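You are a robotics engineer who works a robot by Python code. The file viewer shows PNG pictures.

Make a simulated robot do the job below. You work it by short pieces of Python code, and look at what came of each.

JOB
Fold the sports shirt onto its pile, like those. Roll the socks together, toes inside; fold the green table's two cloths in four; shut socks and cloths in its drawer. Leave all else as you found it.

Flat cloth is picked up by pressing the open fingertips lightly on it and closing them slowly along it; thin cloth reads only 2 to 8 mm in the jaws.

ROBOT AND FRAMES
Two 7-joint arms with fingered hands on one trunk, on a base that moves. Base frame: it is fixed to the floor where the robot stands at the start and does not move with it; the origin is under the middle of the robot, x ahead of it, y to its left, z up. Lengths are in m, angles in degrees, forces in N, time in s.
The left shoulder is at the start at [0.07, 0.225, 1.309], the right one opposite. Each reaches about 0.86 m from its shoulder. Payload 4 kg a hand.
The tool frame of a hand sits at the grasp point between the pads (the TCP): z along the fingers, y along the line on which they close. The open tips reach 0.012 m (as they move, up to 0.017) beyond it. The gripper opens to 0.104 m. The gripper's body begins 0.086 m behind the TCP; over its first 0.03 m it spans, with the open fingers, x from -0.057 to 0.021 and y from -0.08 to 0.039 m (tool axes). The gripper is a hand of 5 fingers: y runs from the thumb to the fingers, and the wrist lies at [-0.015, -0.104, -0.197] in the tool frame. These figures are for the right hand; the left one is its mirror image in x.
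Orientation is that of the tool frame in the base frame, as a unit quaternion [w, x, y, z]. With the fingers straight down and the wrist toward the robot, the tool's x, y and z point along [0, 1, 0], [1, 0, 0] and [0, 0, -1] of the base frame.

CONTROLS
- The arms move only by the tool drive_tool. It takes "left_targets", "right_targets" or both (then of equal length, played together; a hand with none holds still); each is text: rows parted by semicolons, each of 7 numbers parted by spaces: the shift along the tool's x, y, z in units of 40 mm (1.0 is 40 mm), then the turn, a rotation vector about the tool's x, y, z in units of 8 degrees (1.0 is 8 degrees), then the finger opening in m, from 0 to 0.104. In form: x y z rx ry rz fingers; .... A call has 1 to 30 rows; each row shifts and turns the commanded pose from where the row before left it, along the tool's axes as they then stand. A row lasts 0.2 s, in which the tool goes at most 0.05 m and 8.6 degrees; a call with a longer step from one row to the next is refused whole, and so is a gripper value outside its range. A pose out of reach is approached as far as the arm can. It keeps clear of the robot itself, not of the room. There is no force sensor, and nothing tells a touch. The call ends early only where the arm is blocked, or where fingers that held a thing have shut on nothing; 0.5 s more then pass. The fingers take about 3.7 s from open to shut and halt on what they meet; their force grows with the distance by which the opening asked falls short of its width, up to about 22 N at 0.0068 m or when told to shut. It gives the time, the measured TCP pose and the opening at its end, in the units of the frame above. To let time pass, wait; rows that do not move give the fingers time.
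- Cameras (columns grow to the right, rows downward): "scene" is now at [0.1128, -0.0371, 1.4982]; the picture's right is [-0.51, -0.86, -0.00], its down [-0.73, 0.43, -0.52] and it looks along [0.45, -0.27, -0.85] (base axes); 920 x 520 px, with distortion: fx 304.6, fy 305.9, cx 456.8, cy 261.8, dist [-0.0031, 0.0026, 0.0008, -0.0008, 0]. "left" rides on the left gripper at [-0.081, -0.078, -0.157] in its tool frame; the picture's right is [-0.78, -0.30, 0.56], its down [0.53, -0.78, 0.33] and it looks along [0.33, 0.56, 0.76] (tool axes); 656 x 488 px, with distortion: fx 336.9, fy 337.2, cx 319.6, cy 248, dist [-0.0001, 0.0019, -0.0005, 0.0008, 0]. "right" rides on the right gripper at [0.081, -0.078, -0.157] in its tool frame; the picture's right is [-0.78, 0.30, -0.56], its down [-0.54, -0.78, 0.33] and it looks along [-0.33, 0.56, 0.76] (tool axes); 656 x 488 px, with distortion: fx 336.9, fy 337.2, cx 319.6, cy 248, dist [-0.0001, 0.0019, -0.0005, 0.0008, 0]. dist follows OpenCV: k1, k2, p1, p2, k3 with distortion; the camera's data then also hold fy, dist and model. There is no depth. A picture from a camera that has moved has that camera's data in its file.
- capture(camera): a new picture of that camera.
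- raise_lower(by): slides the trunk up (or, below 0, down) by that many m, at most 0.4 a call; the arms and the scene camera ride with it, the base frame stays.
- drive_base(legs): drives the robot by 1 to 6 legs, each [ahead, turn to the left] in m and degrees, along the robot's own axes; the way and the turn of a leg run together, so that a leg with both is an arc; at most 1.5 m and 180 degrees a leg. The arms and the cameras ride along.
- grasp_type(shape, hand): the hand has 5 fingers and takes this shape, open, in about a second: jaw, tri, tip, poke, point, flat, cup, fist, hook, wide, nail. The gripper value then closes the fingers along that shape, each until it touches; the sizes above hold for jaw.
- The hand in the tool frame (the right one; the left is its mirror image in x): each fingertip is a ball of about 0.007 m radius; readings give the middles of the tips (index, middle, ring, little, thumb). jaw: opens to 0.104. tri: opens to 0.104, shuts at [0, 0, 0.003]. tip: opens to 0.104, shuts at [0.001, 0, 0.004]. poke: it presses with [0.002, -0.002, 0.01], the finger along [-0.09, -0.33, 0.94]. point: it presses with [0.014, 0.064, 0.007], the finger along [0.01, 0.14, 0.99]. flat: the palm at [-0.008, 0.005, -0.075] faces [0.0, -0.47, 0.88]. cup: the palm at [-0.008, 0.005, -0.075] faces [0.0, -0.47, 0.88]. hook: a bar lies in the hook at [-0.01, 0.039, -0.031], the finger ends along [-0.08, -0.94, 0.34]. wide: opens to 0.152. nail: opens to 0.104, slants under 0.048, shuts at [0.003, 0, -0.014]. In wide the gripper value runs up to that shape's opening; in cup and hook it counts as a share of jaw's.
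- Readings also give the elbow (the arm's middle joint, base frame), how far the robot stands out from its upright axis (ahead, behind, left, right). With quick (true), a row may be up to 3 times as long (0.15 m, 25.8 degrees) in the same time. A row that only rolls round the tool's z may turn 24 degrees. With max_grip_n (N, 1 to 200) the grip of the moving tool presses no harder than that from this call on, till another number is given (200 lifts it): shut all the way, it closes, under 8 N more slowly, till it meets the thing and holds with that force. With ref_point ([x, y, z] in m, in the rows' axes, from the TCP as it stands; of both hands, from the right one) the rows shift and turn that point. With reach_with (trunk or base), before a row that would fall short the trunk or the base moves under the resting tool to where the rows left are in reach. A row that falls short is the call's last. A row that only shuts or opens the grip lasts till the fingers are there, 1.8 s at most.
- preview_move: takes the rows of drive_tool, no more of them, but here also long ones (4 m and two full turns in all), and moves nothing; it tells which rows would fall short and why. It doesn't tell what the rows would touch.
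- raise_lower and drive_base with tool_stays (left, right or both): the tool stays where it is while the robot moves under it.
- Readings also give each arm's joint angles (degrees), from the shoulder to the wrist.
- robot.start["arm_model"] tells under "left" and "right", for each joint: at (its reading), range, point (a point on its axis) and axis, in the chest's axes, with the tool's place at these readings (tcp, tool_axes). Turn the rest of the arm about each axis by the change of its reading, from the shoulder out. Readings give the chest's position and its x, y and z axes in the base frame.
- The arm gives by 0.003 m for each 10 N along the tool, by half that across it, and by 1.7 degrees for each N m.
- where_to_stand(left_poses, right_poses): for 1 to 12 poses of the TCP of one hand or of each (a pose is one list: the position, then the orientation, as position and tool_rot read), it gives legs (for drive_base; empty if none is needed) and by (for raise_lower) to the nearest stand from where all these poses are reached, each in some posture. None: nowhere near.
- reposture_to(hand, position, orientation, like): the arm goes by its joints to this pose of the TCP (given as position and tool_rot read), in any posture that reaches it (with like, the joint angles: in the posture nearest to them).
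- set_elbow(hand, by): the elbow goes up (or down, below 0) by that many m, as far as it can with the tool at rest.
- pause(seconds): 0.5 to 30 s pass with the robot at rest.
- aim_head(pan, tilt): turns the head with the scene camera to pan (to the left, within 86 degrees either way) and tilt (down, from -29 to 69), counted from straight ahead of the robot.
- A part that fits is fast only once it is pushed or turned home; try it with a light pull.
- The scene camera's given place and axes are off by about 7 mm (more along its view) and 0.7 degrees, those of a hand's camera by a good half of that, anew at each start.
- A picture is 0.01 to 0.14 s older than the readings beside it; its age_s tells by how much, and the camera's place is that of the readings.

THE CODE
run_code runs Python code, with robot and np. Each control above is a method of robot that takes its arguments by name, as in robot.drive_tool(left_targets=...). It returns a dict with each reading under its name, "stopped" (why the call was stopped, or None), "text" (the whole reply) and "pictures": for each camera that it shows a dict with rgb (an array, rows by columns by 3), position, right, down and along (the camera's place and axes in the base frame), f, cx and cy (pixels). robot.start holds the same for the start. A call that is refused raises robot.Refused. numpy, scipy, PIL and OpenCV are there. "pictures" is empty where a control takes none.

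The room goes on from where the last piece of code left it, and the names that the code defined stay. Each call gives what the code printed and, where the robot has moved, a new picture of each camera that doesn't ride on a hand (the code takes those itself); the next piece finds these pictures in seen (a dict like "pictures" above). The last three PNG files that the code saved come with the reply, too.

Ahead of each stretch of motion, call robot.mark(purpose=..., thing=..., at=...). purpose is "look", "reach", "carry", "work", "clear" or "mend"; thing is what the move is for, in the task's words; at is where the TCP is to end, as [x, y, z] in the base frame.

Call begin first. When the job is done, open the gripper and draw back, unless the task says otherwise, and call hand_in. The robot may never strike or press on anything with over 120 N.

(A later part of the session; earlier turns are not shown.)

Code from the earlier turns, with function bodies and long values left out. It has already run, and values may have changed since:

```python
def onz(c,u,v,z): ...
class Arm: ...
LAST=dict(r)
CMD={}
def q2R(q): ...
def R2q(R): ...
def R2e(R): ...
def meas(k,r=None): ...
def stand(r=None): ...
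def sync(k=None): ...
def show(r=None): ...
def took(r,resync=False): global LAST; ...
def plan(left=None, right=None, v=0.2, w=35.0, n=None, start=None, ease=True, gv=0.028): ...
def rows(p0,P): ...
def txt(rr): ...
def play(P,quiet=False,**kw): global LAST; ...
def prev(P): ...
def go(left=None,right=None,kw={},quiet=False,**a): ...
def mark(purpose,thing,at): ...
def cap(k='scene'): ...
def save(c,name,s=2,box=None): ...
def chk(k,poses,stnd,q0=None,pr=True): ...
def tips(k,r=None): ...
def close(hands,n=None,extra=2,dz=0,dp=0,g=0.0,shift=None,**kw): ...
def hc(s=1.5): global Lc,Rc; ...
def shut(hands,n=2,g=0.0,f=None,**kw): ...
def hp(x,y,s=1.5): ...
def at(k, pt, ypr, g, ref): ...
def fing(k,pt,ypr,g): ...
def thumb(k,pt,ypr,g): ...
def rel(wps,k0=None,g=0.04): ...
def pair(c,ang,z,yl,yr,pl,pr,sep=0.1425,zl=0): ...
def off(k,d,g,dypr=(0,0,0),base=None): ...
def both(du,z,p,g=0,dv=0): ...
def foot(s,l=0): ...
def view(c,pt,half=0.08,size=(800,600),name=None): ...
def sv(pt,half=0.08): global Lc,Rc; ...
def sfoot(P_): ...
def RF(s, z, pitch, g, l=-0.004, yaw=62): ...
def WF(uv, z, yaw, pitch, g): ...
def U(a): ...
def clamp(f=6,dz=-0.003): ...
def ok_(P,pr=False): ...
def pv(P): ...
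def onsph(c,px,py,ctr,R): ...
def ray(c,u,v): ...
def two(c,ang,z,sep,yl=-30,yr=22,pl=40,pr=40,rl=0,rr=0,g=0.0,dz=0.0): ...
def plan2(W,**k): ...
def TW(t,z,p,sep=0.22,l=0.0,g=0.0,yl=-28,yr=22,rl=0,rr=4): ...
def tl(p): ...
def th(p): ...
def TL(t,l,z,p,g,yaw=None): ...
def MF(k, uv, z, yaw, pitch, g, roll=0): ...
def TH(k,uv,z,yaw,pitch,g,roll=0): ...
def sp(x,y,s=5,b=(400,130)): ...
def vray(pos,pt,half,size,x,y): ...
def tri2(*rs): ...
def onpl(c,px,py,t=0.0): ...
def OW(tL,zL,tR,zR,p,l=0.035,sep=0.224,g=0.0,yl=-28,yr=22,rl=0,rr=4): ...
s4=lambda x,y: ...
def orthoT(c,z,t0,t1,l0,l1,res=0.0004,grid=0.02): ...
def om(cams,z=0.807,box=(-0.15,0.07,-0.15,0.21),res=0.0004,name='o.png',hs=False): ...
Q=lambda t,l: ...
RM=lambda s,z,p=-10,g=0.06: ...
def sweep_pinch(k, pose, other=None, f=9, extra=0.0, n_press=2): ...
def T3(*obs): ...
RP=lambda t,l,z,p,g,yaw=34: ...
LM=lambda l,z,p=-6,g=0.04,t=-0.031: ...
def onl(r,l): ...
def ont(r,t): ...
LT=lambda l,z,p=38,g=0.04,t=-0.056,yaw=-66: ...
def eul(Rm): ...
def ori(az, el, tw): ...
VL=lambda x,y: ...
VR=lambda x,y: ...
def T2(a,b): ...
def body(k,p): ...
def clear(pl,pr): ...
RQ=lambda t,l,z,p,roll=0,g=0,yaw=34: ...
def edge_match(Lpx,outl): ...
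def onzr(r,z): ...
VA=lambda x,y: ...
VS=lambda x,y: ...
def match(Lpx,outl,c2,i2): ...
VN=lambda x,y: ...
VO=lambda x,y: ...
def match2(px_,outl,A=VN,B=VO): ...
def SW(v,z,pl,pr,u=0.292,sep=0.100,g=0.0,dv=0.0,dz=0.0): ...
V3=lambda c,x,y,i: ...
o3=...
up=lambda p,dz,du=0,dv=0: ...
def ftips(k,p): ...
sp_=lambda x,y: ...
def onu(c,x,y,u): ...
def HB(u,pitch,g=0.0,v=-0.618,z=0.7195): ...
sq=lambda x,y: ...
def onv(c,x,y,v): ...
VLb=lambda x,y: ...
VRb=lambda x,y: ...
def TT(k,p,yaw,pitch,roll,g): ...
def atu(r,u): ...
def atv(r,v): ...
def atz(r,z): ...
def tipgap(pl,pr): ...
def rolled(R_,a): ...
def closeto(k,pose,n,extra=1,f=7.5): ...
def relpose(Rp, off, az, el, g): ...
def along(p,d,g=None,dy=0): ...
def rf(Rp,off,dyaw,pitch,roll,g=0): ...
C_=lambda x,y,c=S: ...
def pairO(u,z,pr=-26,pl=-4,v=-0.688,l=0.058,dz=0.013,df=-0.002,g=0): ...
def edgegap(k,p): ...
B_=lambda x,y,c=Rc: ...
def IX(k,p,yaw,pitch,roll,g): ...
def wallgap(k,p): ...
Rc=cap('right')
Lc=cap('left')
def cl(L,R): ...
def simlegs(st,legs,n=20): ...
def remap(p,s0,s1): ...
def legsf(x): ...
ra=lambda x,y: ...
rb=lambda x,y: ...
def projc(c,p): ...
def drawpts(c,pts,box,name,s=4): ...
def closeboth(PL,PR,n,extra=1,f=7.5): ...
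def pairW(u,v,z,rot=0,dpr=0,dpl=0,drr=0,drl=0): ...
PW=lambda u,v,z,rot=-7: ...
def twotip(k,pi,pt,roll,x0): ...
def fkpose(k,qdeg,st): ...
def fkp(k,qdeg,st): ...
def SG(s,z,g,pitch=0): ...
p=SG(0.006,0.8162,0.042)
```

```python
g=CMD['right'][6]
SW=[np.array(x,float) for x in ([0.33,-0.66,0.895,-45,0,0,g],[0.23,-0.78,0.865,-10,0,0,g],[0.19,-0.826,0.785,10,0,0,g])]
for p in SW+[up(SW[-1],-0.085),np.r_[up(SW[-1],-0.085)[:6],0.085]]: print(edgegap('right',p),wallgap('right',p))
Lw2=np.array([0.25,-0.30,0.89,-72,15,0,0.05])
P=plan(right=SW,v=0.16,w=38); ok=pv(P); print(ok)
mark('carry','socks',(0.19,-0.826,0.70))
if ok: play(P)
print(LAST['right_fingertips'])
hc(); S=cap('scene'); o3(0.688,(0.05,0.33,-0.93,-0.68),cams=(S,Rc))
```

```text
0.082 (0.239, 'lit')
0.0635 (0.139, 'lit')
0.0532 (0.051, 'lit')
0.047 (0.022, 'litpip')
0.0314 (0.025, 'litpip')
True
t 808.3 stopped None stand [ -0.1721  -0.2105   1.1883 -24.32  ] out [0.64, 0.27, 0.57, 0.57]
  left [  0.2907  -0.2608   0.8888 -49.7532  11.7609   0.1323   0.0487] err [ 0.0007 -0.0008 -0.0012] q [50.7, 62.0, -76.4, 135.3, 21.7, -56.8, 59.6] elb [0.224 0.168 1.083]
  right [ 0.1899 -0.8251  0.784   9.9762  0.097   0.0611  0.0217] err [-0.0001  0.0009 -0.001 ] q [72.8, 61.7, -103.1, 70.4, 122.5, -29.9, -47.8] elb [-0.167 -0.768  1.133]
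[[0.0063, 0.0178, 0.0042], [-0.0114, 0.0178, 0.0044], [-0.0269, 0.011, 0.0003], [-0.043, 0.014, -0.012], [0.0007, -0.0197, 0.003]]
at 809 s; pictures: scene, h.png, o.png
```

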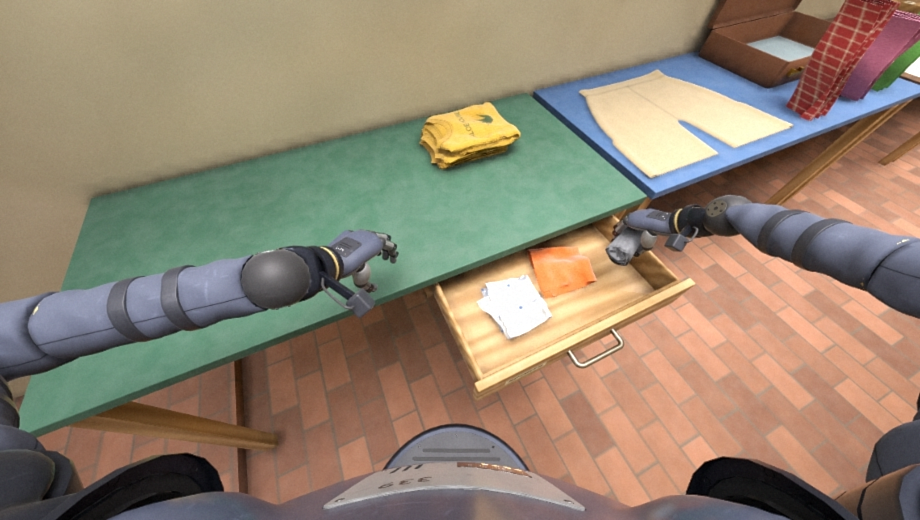

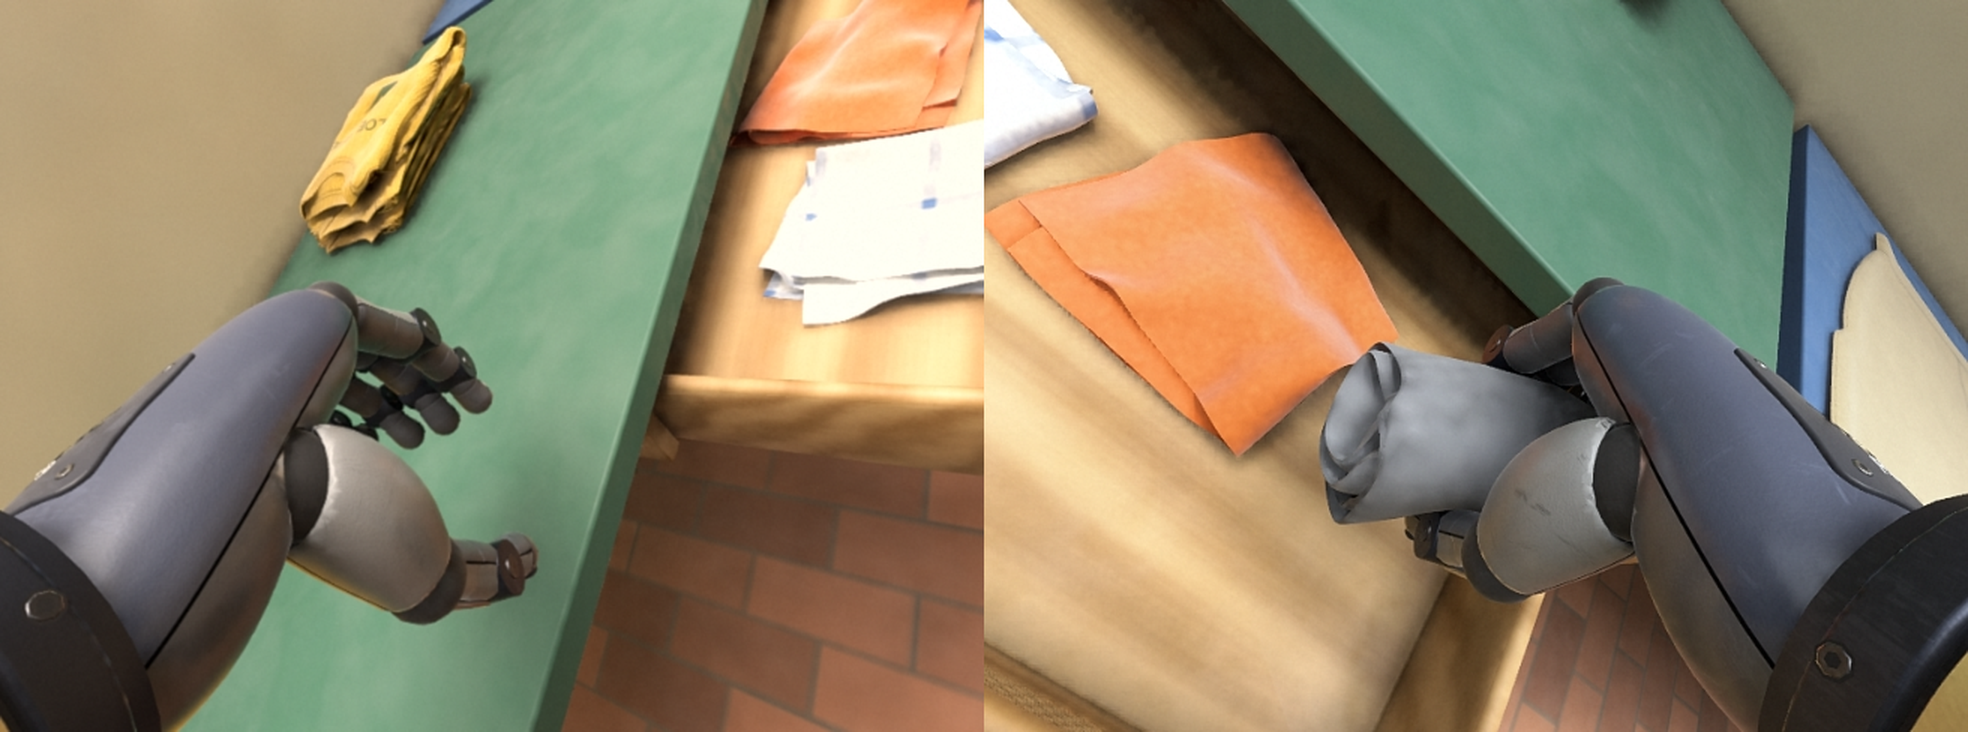

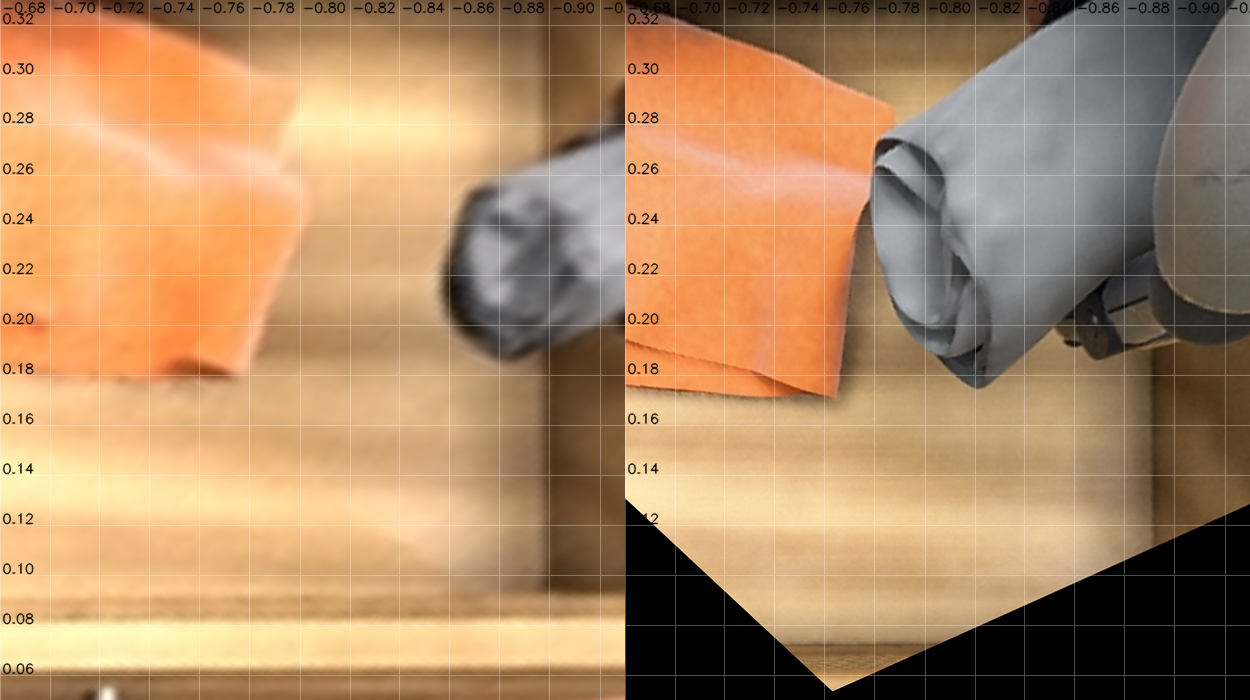

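```python
g=CMD['right'][6]
K0=np.array([0.185,-0.829,0.7005,10,0,0,g])
K1=np.array([0.192,-0.828,0.7000,10,0,0,0.06]); K2=np.array([0.196,-0.827,0.702,10,0,0,0.088])
for p in (K0,K1,K2,up(K2,0.05),up(K2,0.1)): print(edgegap('right',p),wallgap('right',p))
P=plan(right=[up(K0,0.02),K0],v=0.08); ok=pv(P)
if ok:
    play(P)
    mark('clear','socks',(0.19,-0.82,0.80))
    play(plan(right=[K1,K2],v=0.05,gv=0.022))
print(LAST['right_fingertips'])
hc(); S=cap('scene'); view(Rc,(0.19,-0.82,0.71),0.075,(800,700),name='a.png'); view(S,(0.19,-0.82,0.71),0.085,(800,700),name='b.png')
```

```text
0.0516 (0.019, 'litpip')
0.037 (0.021, 'litpip')
0.0243 (0.024, 'litpip')
0.0194 (0.033, 'lit')
0.0335 (0.067, 'lit')
t 812.3 stopped None stand [ -0.1718  -0.2101   1.1866 -24.3135] out [0.64, 0.27, 0.57, 0.55]
  left [  0.2909  -0.2605   0.8887 -49.7532  11.7609   0.1323   0.0487] err [ 0.0009 -0.0005 -0.0013] q [50.9, 62.1, -76.3, 135.5, 22.0, -56.9, 59.5] elb [0.225 0.168 1.082]
  right [ 0.1855 -0.8278  0.7003  9.8793 -0.      0.      0.0217] err [ 0.0005  0.0012 -0.0002] q [59.1, 54.1, -95.5, 56.7, 133.2, -28.0, -64.0] elb [-0.143 -0.751  1.077]
t 817.8 stopped None stand [ -0.1719  -0.2104   1.1866 -24.3135] out [0.66, 0.27, 0.57, 0.54]
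  left [  0.2907  -0.2607   0.8886 -49.7532  11.7609   0.1323   0.0487] err [ 0.0007 -0.0007 -0.0014] q [50.9, 62.1, -76.3, 135.5, 22.0, -56.9, 59.5] elb [0.225 0.168 1.082]
  right [ 0.1957 -0.826   0.7008  9.9762  0.097   0.0611  0.0881] err [-0.0003  0.001  -0.0012] q [59.5, 52.6, -95.5, 55.3, 132.6, -28.4, -63.2] elb [-0.135 -0.748  1.075]
[[0.006, 0.0512, 0.0042], [-0.0108, 0.0514, 0.003], [-0.0283, 0.0515, 0.0012], [-0.0428, 0.0501, -0.0156], [0.0003, -0.052, 0.0032]]
at 818 s; pictures: scene, h.png, a.png, b.png
```

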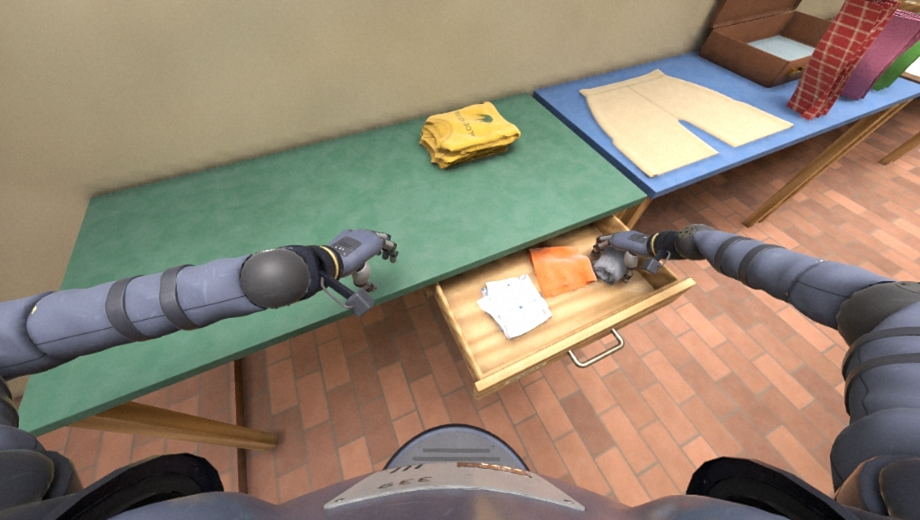

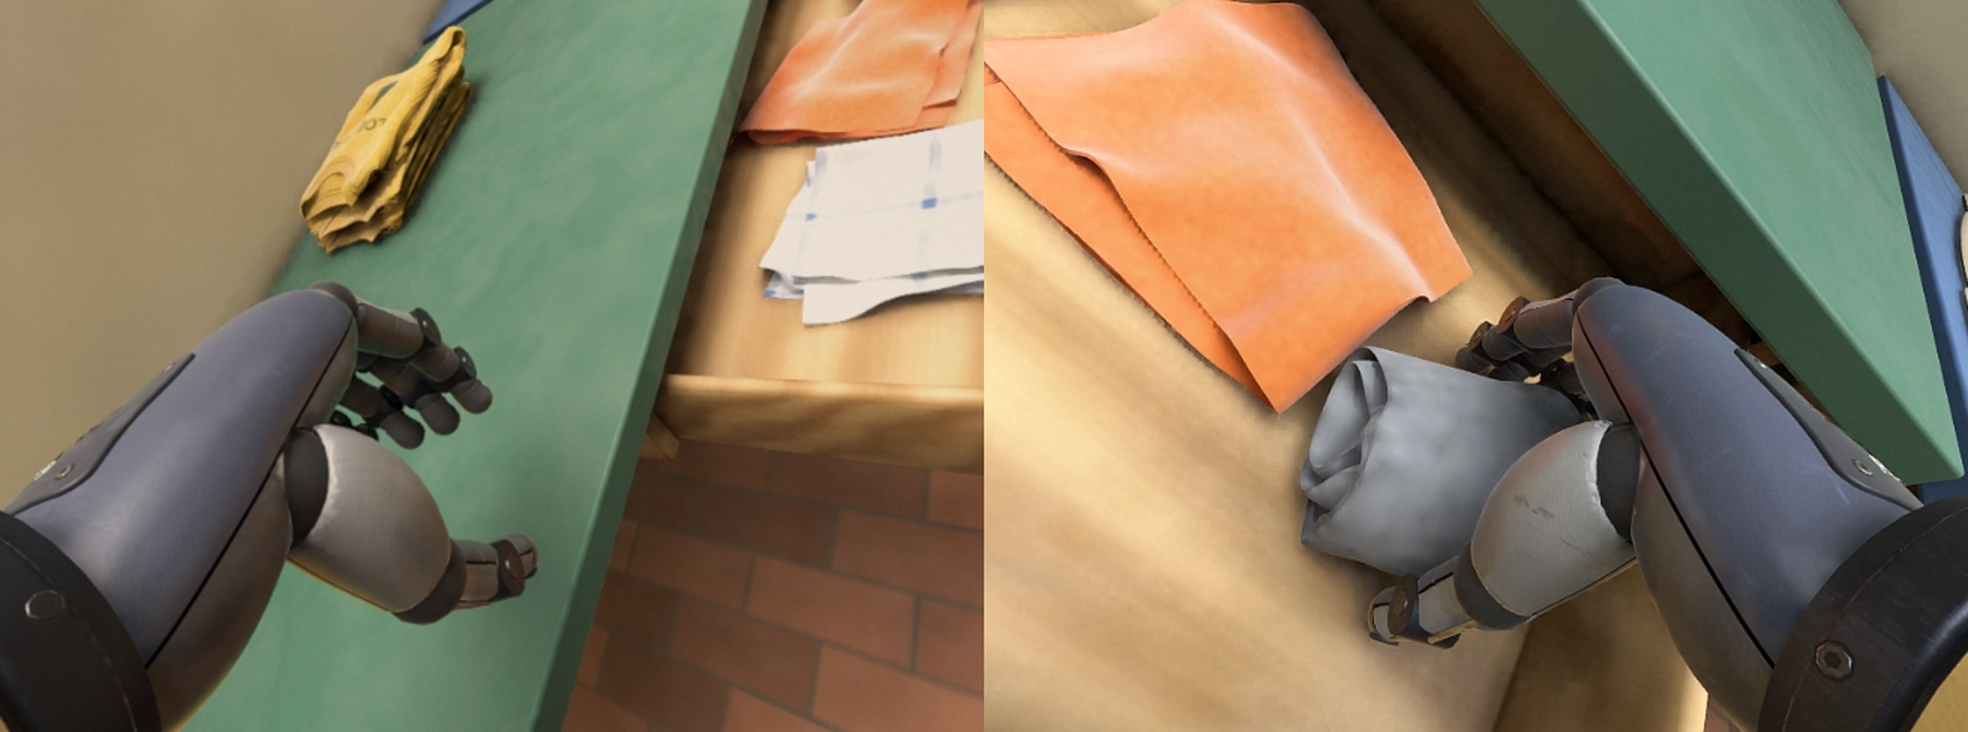

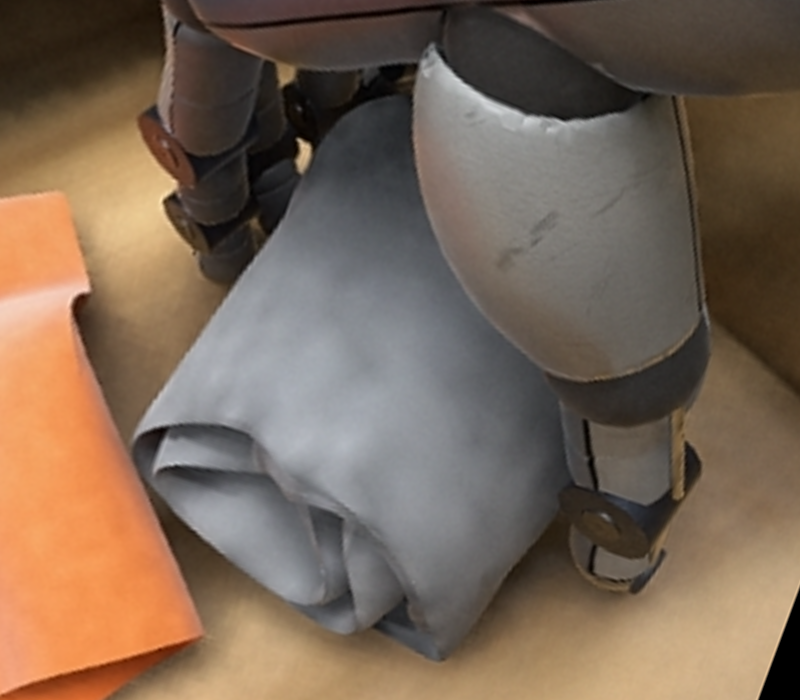

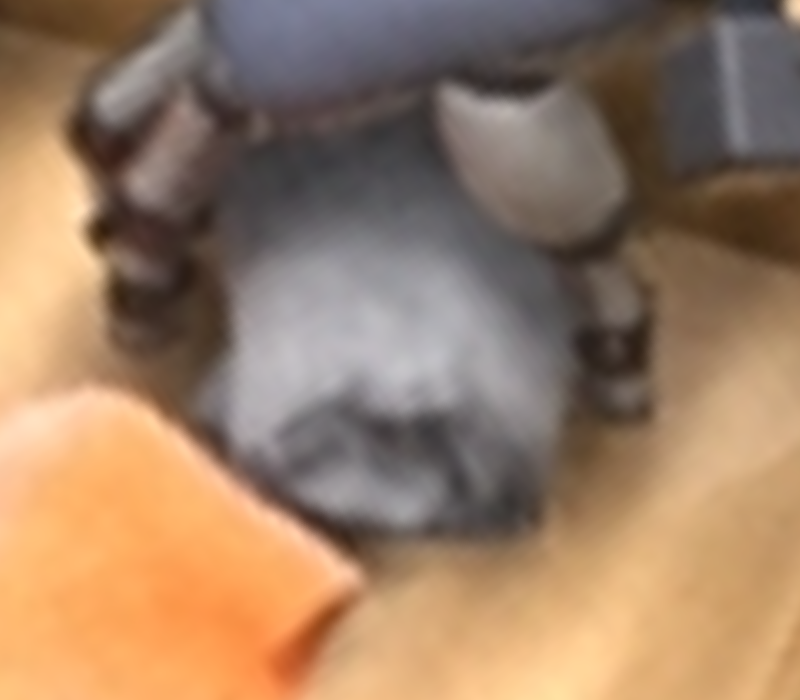

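```python
K3=np.array([0.175,-0.815,0.815,8,4,0,0.088])
P=plan(right=[up(K2,0.06,-0.002),K3],v=0.1); ok=pv(P)
if ok: play(P)
hc(); S=cap('scene'); view(Rc,(0.19,-0.82,0.71),0.075,(800,700),name='a.png'); view(S,(0.19,-0.82,0.71),0.075,(800,700),name='b.png')
print(HB(0.003,15,0.028),HB(0.257,35,0.028),Rc['position'],S['position'])
```

```text
t 819.8 stopped None stand [ -0.1718  -0.2103   1.1875 -24.3135] out [0.64, 0.27, 0.57, 0.59]
  left [  0.2908  -0.2606   0.8886 -49.7532  11.7609   0.1323   0.0487] err [ 0.0008 -0.0006 -0.0014] q [50.8, 62.1, -76.3, 135.4, 21.8, -56.8, 59.5] elb [0.224 0.168 1.083]
  right [ 0.1753 -0.8137  0.8143  8.1586  3.8487  0.1844  0.0882] err [ 0.0003  0.0013 -0.0007] q [76.3, 68.7, -104.8, 80.8, 119.4, -26.0, -42.3] elb [-0.203 -0.773  1.15 ]
[np.float64(0.00339751975334455), np.float64(-0.618), np.float64(0.7102890294731934), 0, 15, 0, 0.028] [np.float64(0.26052388383858144), np.float64(-0.618), np.float64(0.710980478728697), 0, 35, 0, 0.028] [ 0.0767 -0.7468  0.9658] [-0.0561 -0.2624  1.3814]
at 820 s; pictures: scene, h.png, a.png, b.png
```

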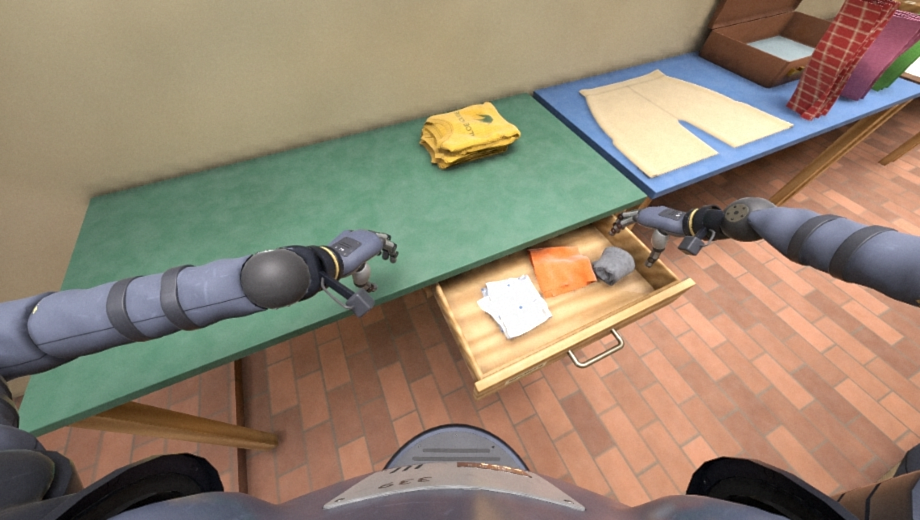

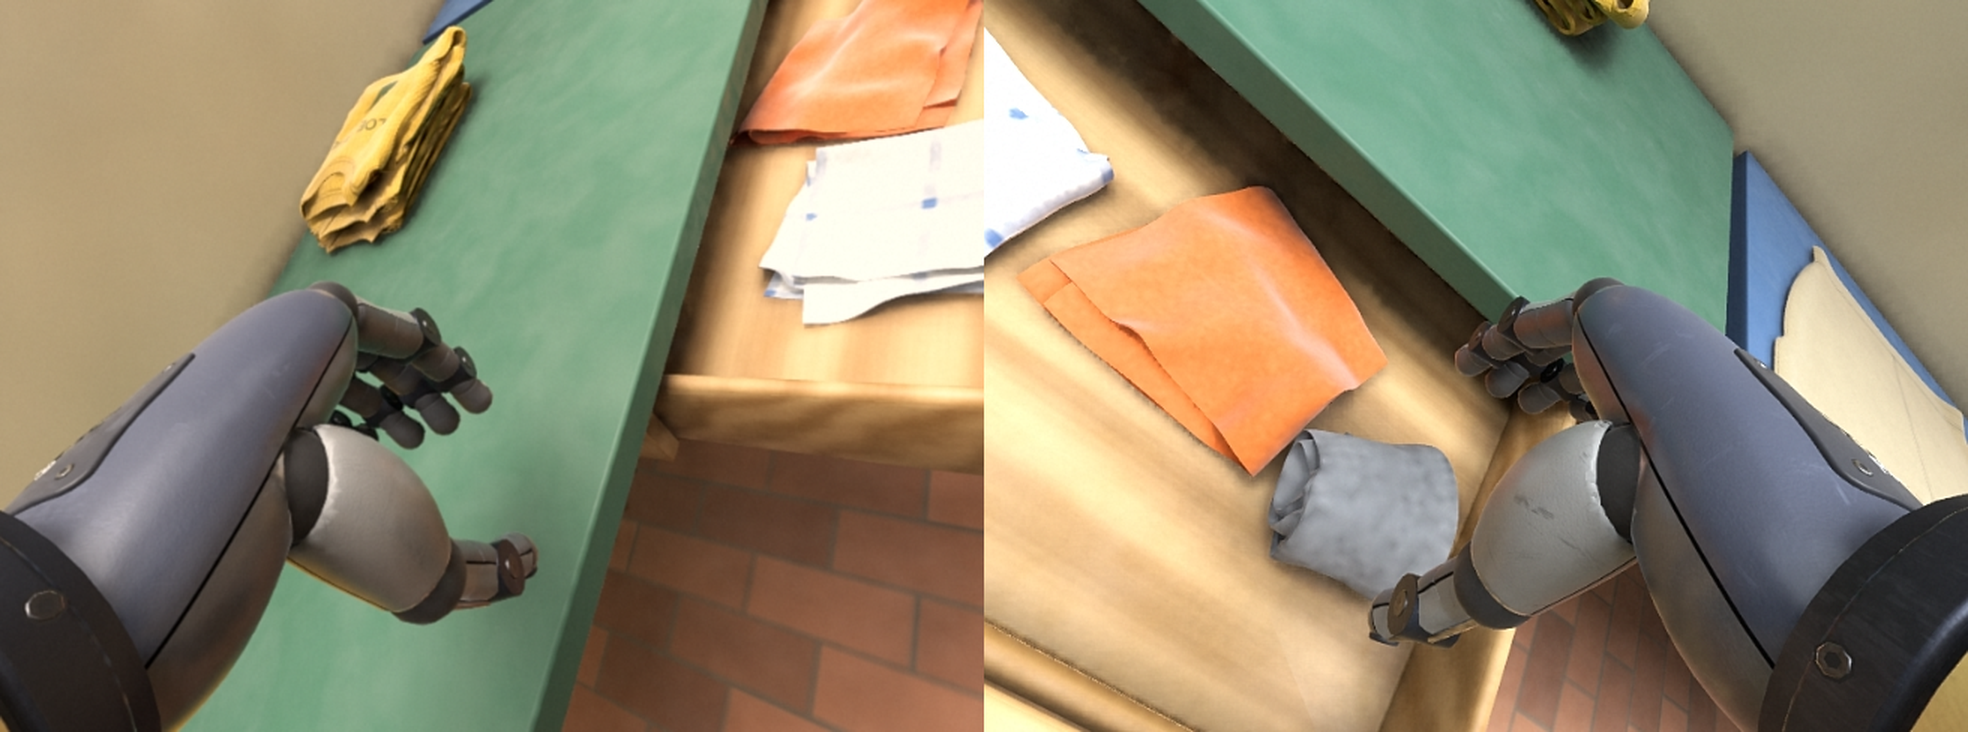

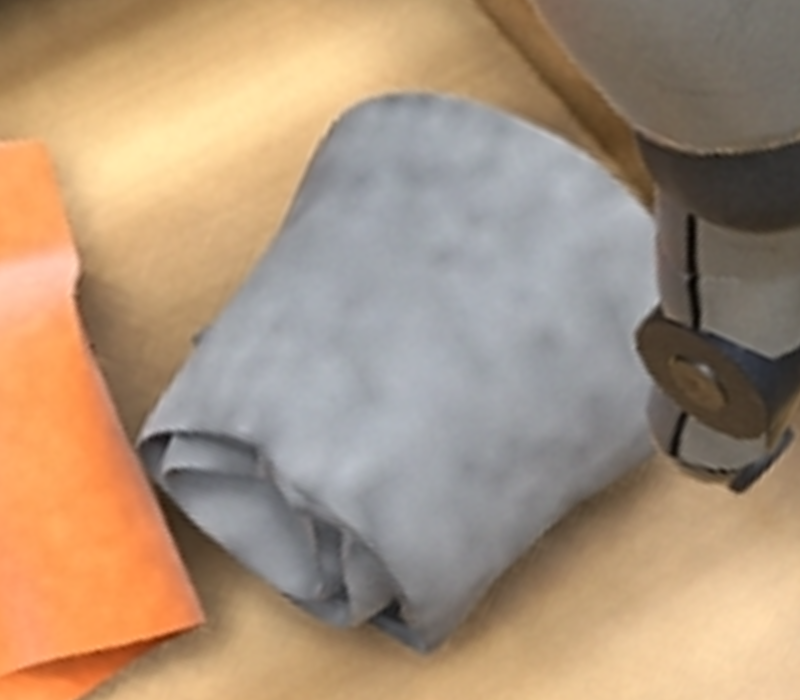

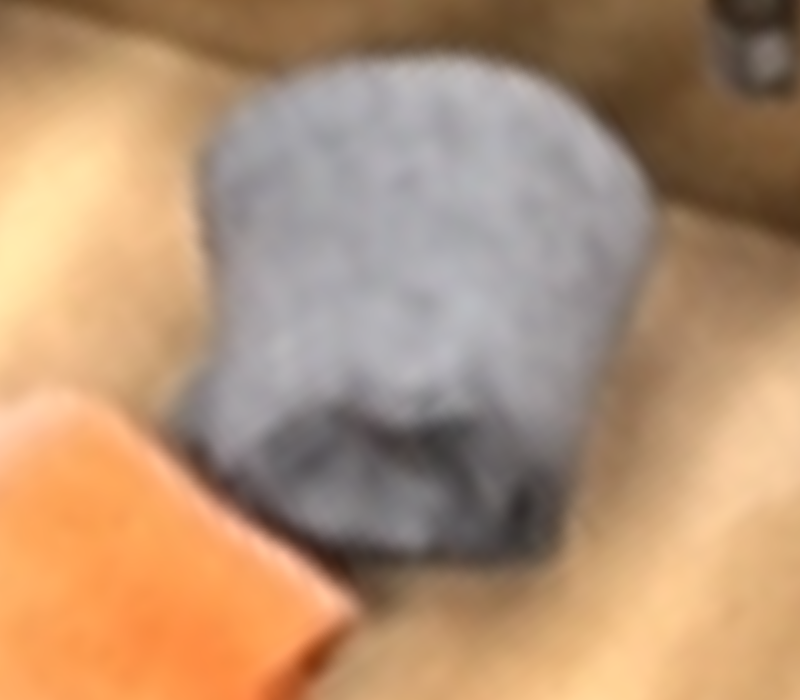

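```python
ra=lambda x,y: vray(Rc['position'],(0.19,-0.82,0.71),0.075,(800,700),x,y)
rb=lambda x,y: vray(S['position'],(0.19,-0.82,0.71),0.075,(800,700),x,y)
for a,b in (((480,105),(430,55)),((560,145),(480,62)),((420,95),(380,60))): print(tri2(ra(*a),rb(*b)))
H0=np.array(HB(0.003,35,0.03),float); Hp=np.array(along(H0,-0.05),float); print(H0,Hp)
HW=[np.array([0.07,-0.73,0.83,4,18,0,0.06]),np.array([-0.02,-0.64,0.805,0,32,0,0.035]),Hp]
P=plan(right=HW,v=0.18); ok=pv(P); print(ok)
mark('reach','drawer',H0[:3])
if ok: play(P)
hc(); S=cap('scene')
```

```text
(array([ 0.191 , -0.8353,  0.7733]), [0.0002, 0.0002])
(array([ 0.1856, -0.8477,  0.7614]), [0.0009, 0.0009])
(array([ 0.1972, -0.8282,  0.7751]), [0.0005, 0.0005])
[ 0.0065 -0.618   0.711   0.     35.      0.      0.03  ] [-0.0222 -0.618   0.7519  0.     35.      0.      0.03  ]
['right hand would fall short: row 8, 9, 10, 11, 12, 13, 14 (row 8: joint 3, 5 at its end (1 is at the shoulder); short by 0.03 m and 3.0 degrees; another posture of the arm reaches the last pose; with reach_with the robot looks for']
False
at 820 s; pictures: scene, h.png
```

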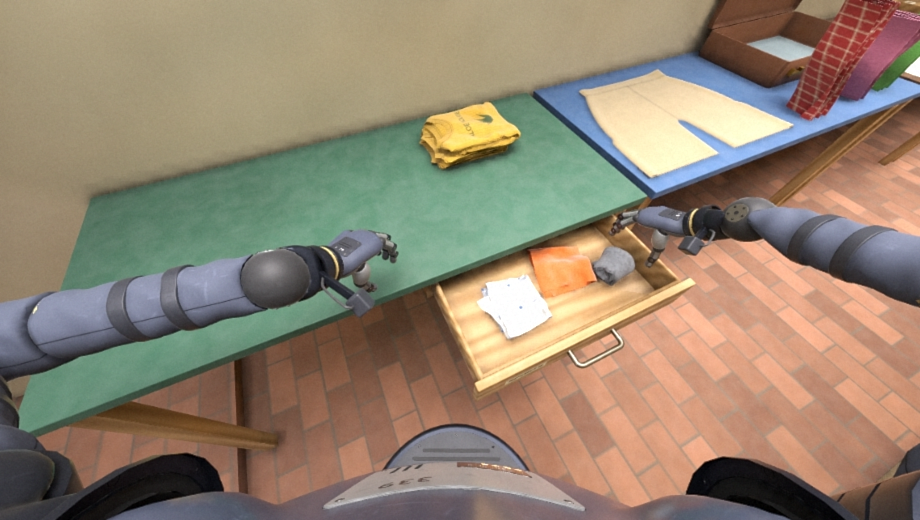

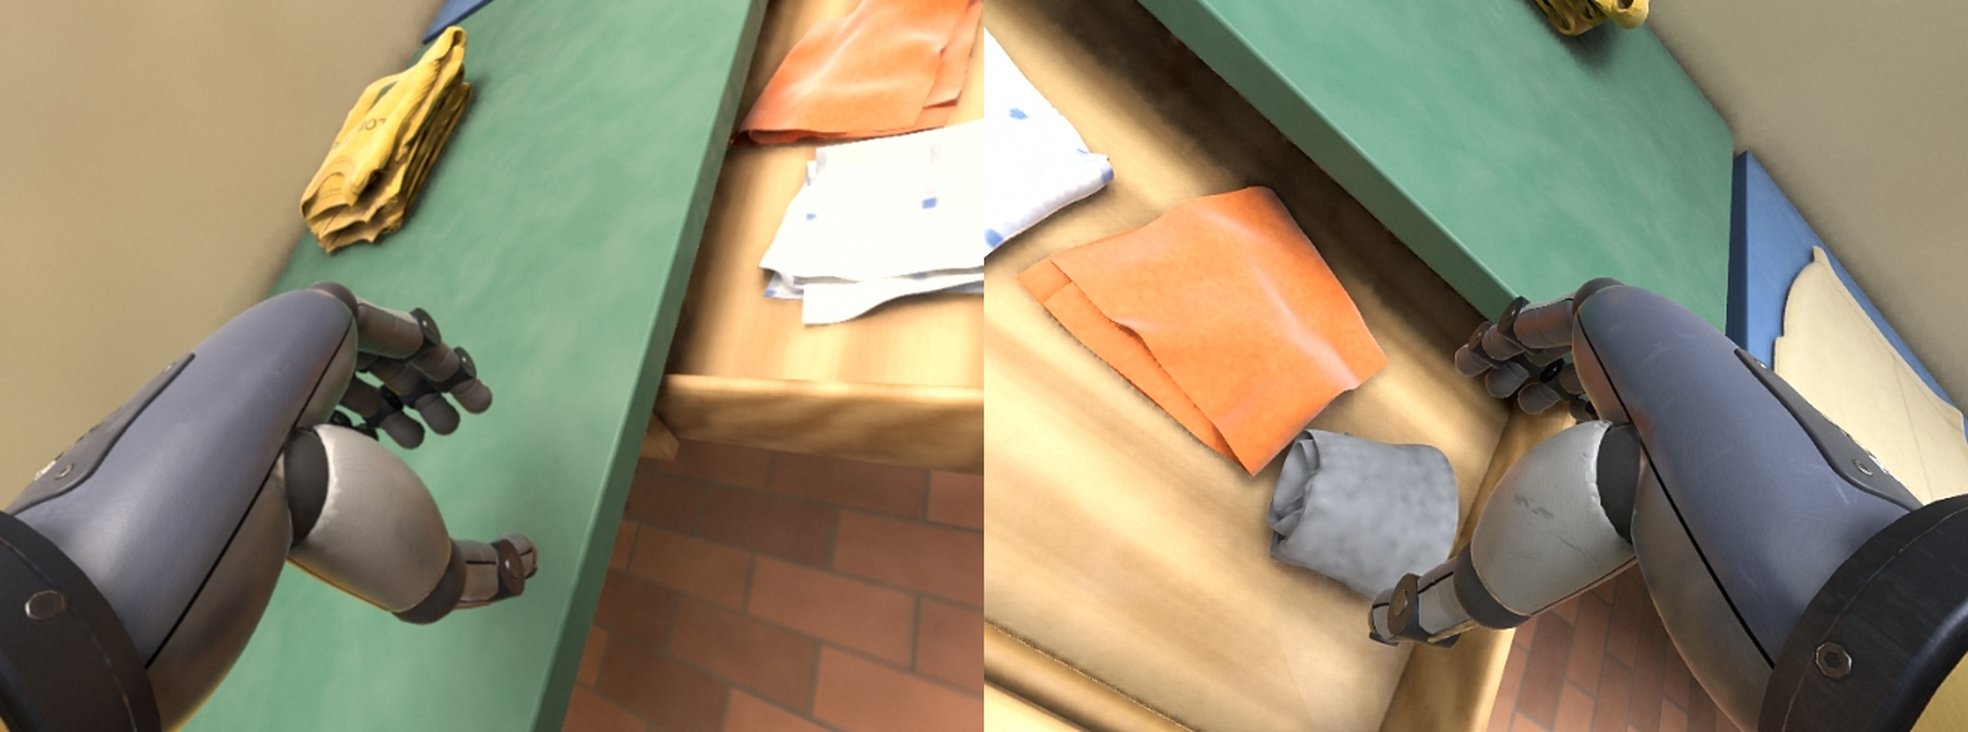

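```python
st=stand()
for q0 in ([20,50,-40,85,100,-50,-60],[0,45,-20,90,90,-60,-70]):
    print(q0)
    chk('right',[K3]+HW+[H0,HB(0.13,35,0.03),HB(0.257,35,0.03)],st,q0=q0)
for pit in (15,20):
    H0b=np.array(HB(0.003,pit,0.03),float)
    for W in ([np.array([0.07,-0.73,0.83,4,10,0,0.06]),np.array([-0.01,-0.64,0.805,0,pit,0,0.035]),np.array(along(H0b,-0.05)),H0b],):
        print(pit,pv(plan(right=W,v=0.2)))
```

```text
[20, 50, -40, 85, 100, -50, -60]
right [ 0.175 -0.815  0.815  8.     4.     0.   ] err 0.000 0.0 d 0.513 [ 28.  60. -34.  81.  86. -48. -34.] elb [-0.23 -0.74  1.04]
right [ 0.07 -0.73  0.83  4.   18.    0.  ] err 0.000 0.0 d 0.389 [ -5.  93. -38. 113.  70.   5.   3.] elb [-0.32 -0.75  1.19]
right [-0.02  -0.64   0.805  0.    32.     0.   ] err 0.000 0.0 d 0.344 [ -7.  94. -68. 122.  86.  48. -29.] elb [-0.33 -0.75  1.19]
right [-0.0222 -0.618   0.7519  0.     35.      0.    ] err 0.000 0.0 d 0.384 [ -8.  82. -70. 114.  81.  51. -30.] elb [-0.34 -0.74  1.12]
right [ 0.0065 -0.618   0.711   0.     35.      0.    ] err 0.000 0.0 d 0.420 [ -6.  73. -67. 105.  79.  46. -29.] elb [-0.33 -0.72  1.07]
right [ 0.1335 -0.618   0.711   0.     35.      0.    ] err 0.000 0.0 d 0.441 [  3.  60. -56. 100.  90.  25. -41.] elb [-0.3  -0.7   1.01]
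right [ 0.2605 -0.618   0.711   0.     35.      0.    ] err 0.000 0.0 d 0.495 [ 18.  44. -56.  86. 106.  13. -58.] elb [-0.21 -0.68  0.96]
[0, 45, -20, 90, 90, -60, -70]
right [ 0.175 -0.815  0.815  8.     4.     0.   ] err 0.000 0.0 d 0.513 [ 21.  53. -17.  81.  77. -57. -36.] elb [-0.22 -0.72  1.  ]
right [ 0.07 -0.73  0.83  4.   18.    0.  ] err 0.000 0.0 d 0.388 [-27.  49.  18. 113.  80. -42. -35.] elb [-0.38 -0.64  0.99]
right [-0.02  -0.64   0.805  0.    32.     0.   ] err 0.000 0.0 d 0.344 [-39.   5.  38. 122.  89. -56. -72.] elb [-0.39 -0.4   0.92]
right [-0.0222 -0.618   0.7519  0.     35.      0.    ] err 0.000 0.0 d 0.384 [-38.  -0.  36. 114.  95. -56. -88.] elb [-0.38 -0.37  0.92]
right [ 0.0065 -0.618   0.711   0.     35.      0.    ] err 0.000 0.0 d 0.420 [-34.   2.  30. 105.  96. -51. -94.] elb [-0.36 -0.39  0.91]
right [ 0.1335 -0.618   0.711   0.     35.      0.    ] err 0.000 0.0 d 0.441 [-21.  11.  11. 100.  85. -33. -78.] elb [-0.32 -0.47  0.88]
right [ 0.2605 -0.618   0.711   0.     35.      0.    ] err 0.000 0.0 d 0.495 [ -1.  16.  -7.  86.  73. -21. -61.] elb [-0.23 -0.53  0.87]
15 True
20 True
at 820 s; pictures: scene
```

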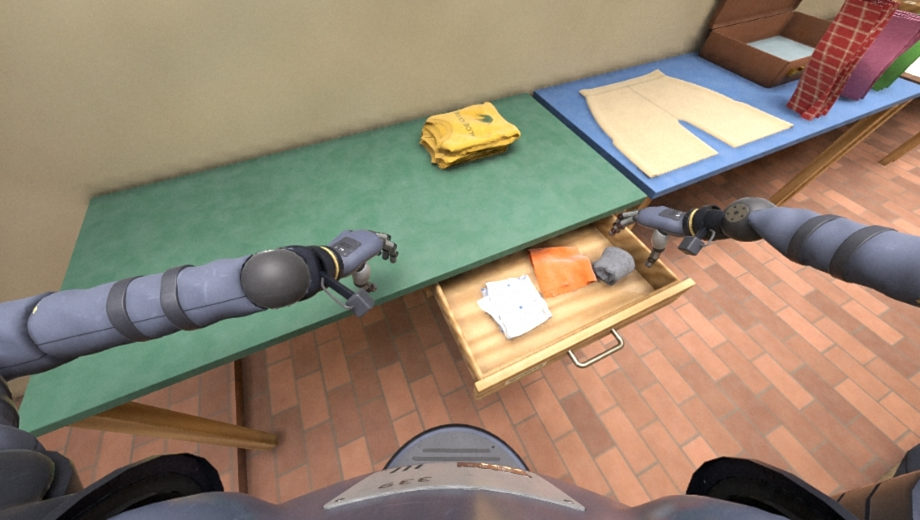

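```python
H0=np.array(HB(0.003,20,0.03),float); Hp=np.array(along(H0,-0.05),float)
HW=[np.array([0.07,-0.73,0.83,4,10,0,0.06]),np.array([-0.012,-0.64,0.808,0,20,0,0.035]),Hp]
P=plan(right=HW,v=0.18); ok=pv(P); print(ok)
print(pv(plan(right=HW+[H0,HB(0.1,25,0.03),HB(0.18,32,0.03),HB(0.257,35,0.03)],v=0.24,w=42)))
mark('reach','drawer',H0[:3])
if ok: play(P)
hc(); S=cap('scene'); view(Rc,(0.19,-0.82,0.74),0.10,(800,600),name='a.png'); print(Rc['position'])
```

```text
True
True
t 826.0 stopped None stand [ -0.172   -0.2103   1.1875 -24.3135] out [0.51, 0.27, 0.57, 0.62]
  left [  0.2907  -0.2607   0.8887 -49.7532  11.7609   0.1323   0.0487] err [ 0.0007 -0.0007 -0.0013] q [51.6, 62.1, -77.2, 135.4, 21.7, -56.7, 59.9] elb [0.225 0.168 1.084]
  right [-0.0117 -0.617   0.7577 -0.2472 20.1341 -0.0018  0.0311] err [0.0013 0.001  0.0004] q [46.6, 86.9, -118.1, 123.7, -71.7, -36.3, 131.6] elb [-0.319 -0.751  1.156]
[-0.1383 -0.5358  0.8781]
at 826 s; pictures: scene, h.png, a.png
```

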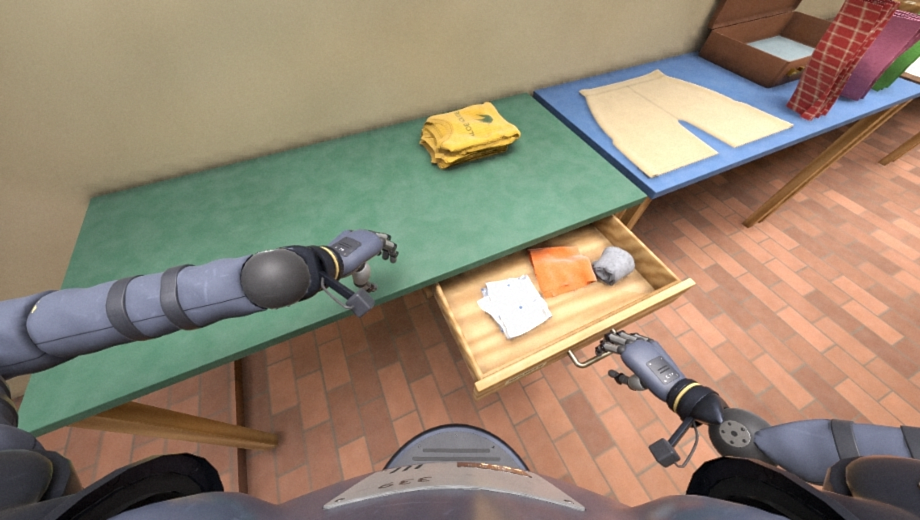

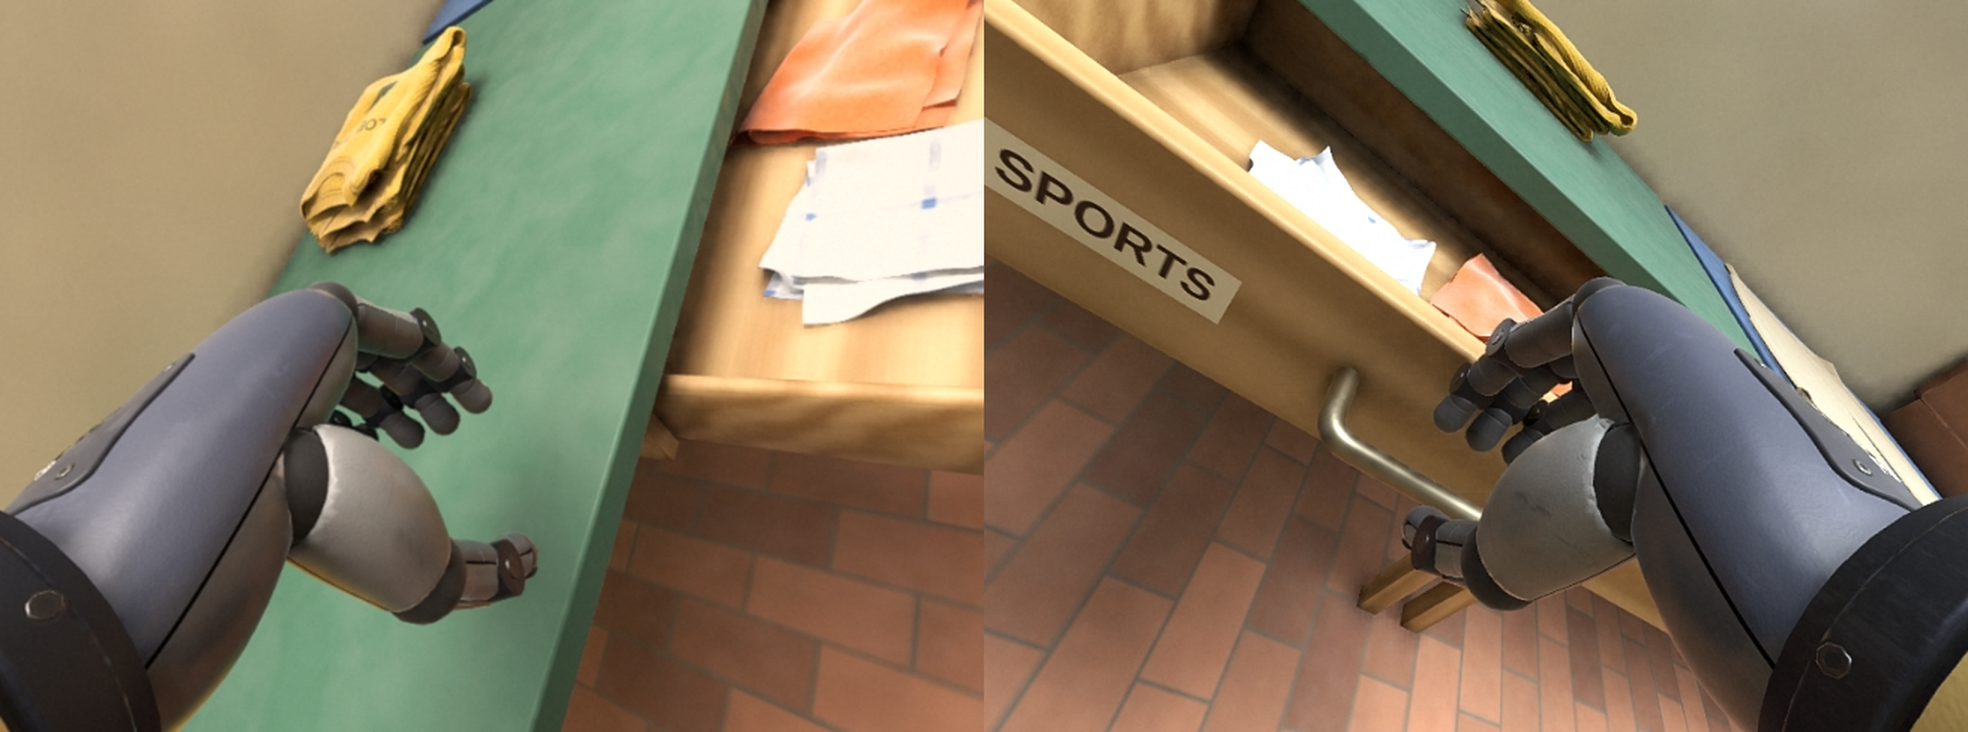

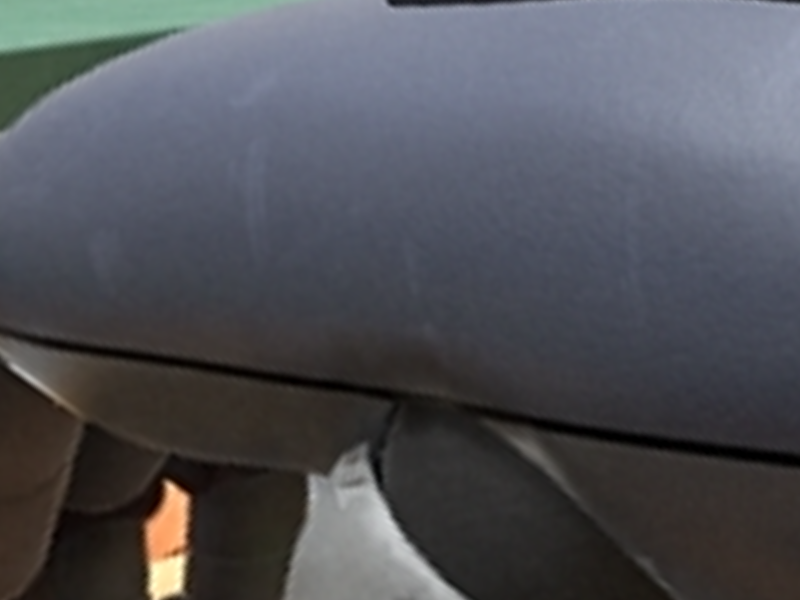

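```python
for x,y in ((1370,466),(1420,492),(1465,516)):
    print(onz(Rc,(x-984)/1.5,y/1.5,0.7185))
print(onz(S,583,364,0.7185), onz(S,600,356,0.7185))
drawpts(Rc,list(ftips('right',H0)[[0,1,4]]),(180,200,420,430),'a.png',3)
view(S,(0.2,-0.82,0.72),0.11,(800,700),name='b.png')
```

```text
[ 0.0008 -0.5984  0.7185]
[ 0.0019 -0.6245  0.7185]
[ 0.0026 -0.6501  0.7185]
[ 0.0113 -0.5911  0.7185] [ 0.01   -0.6358  0.7185]
at 826 s; pictures: a.png, b.png
```

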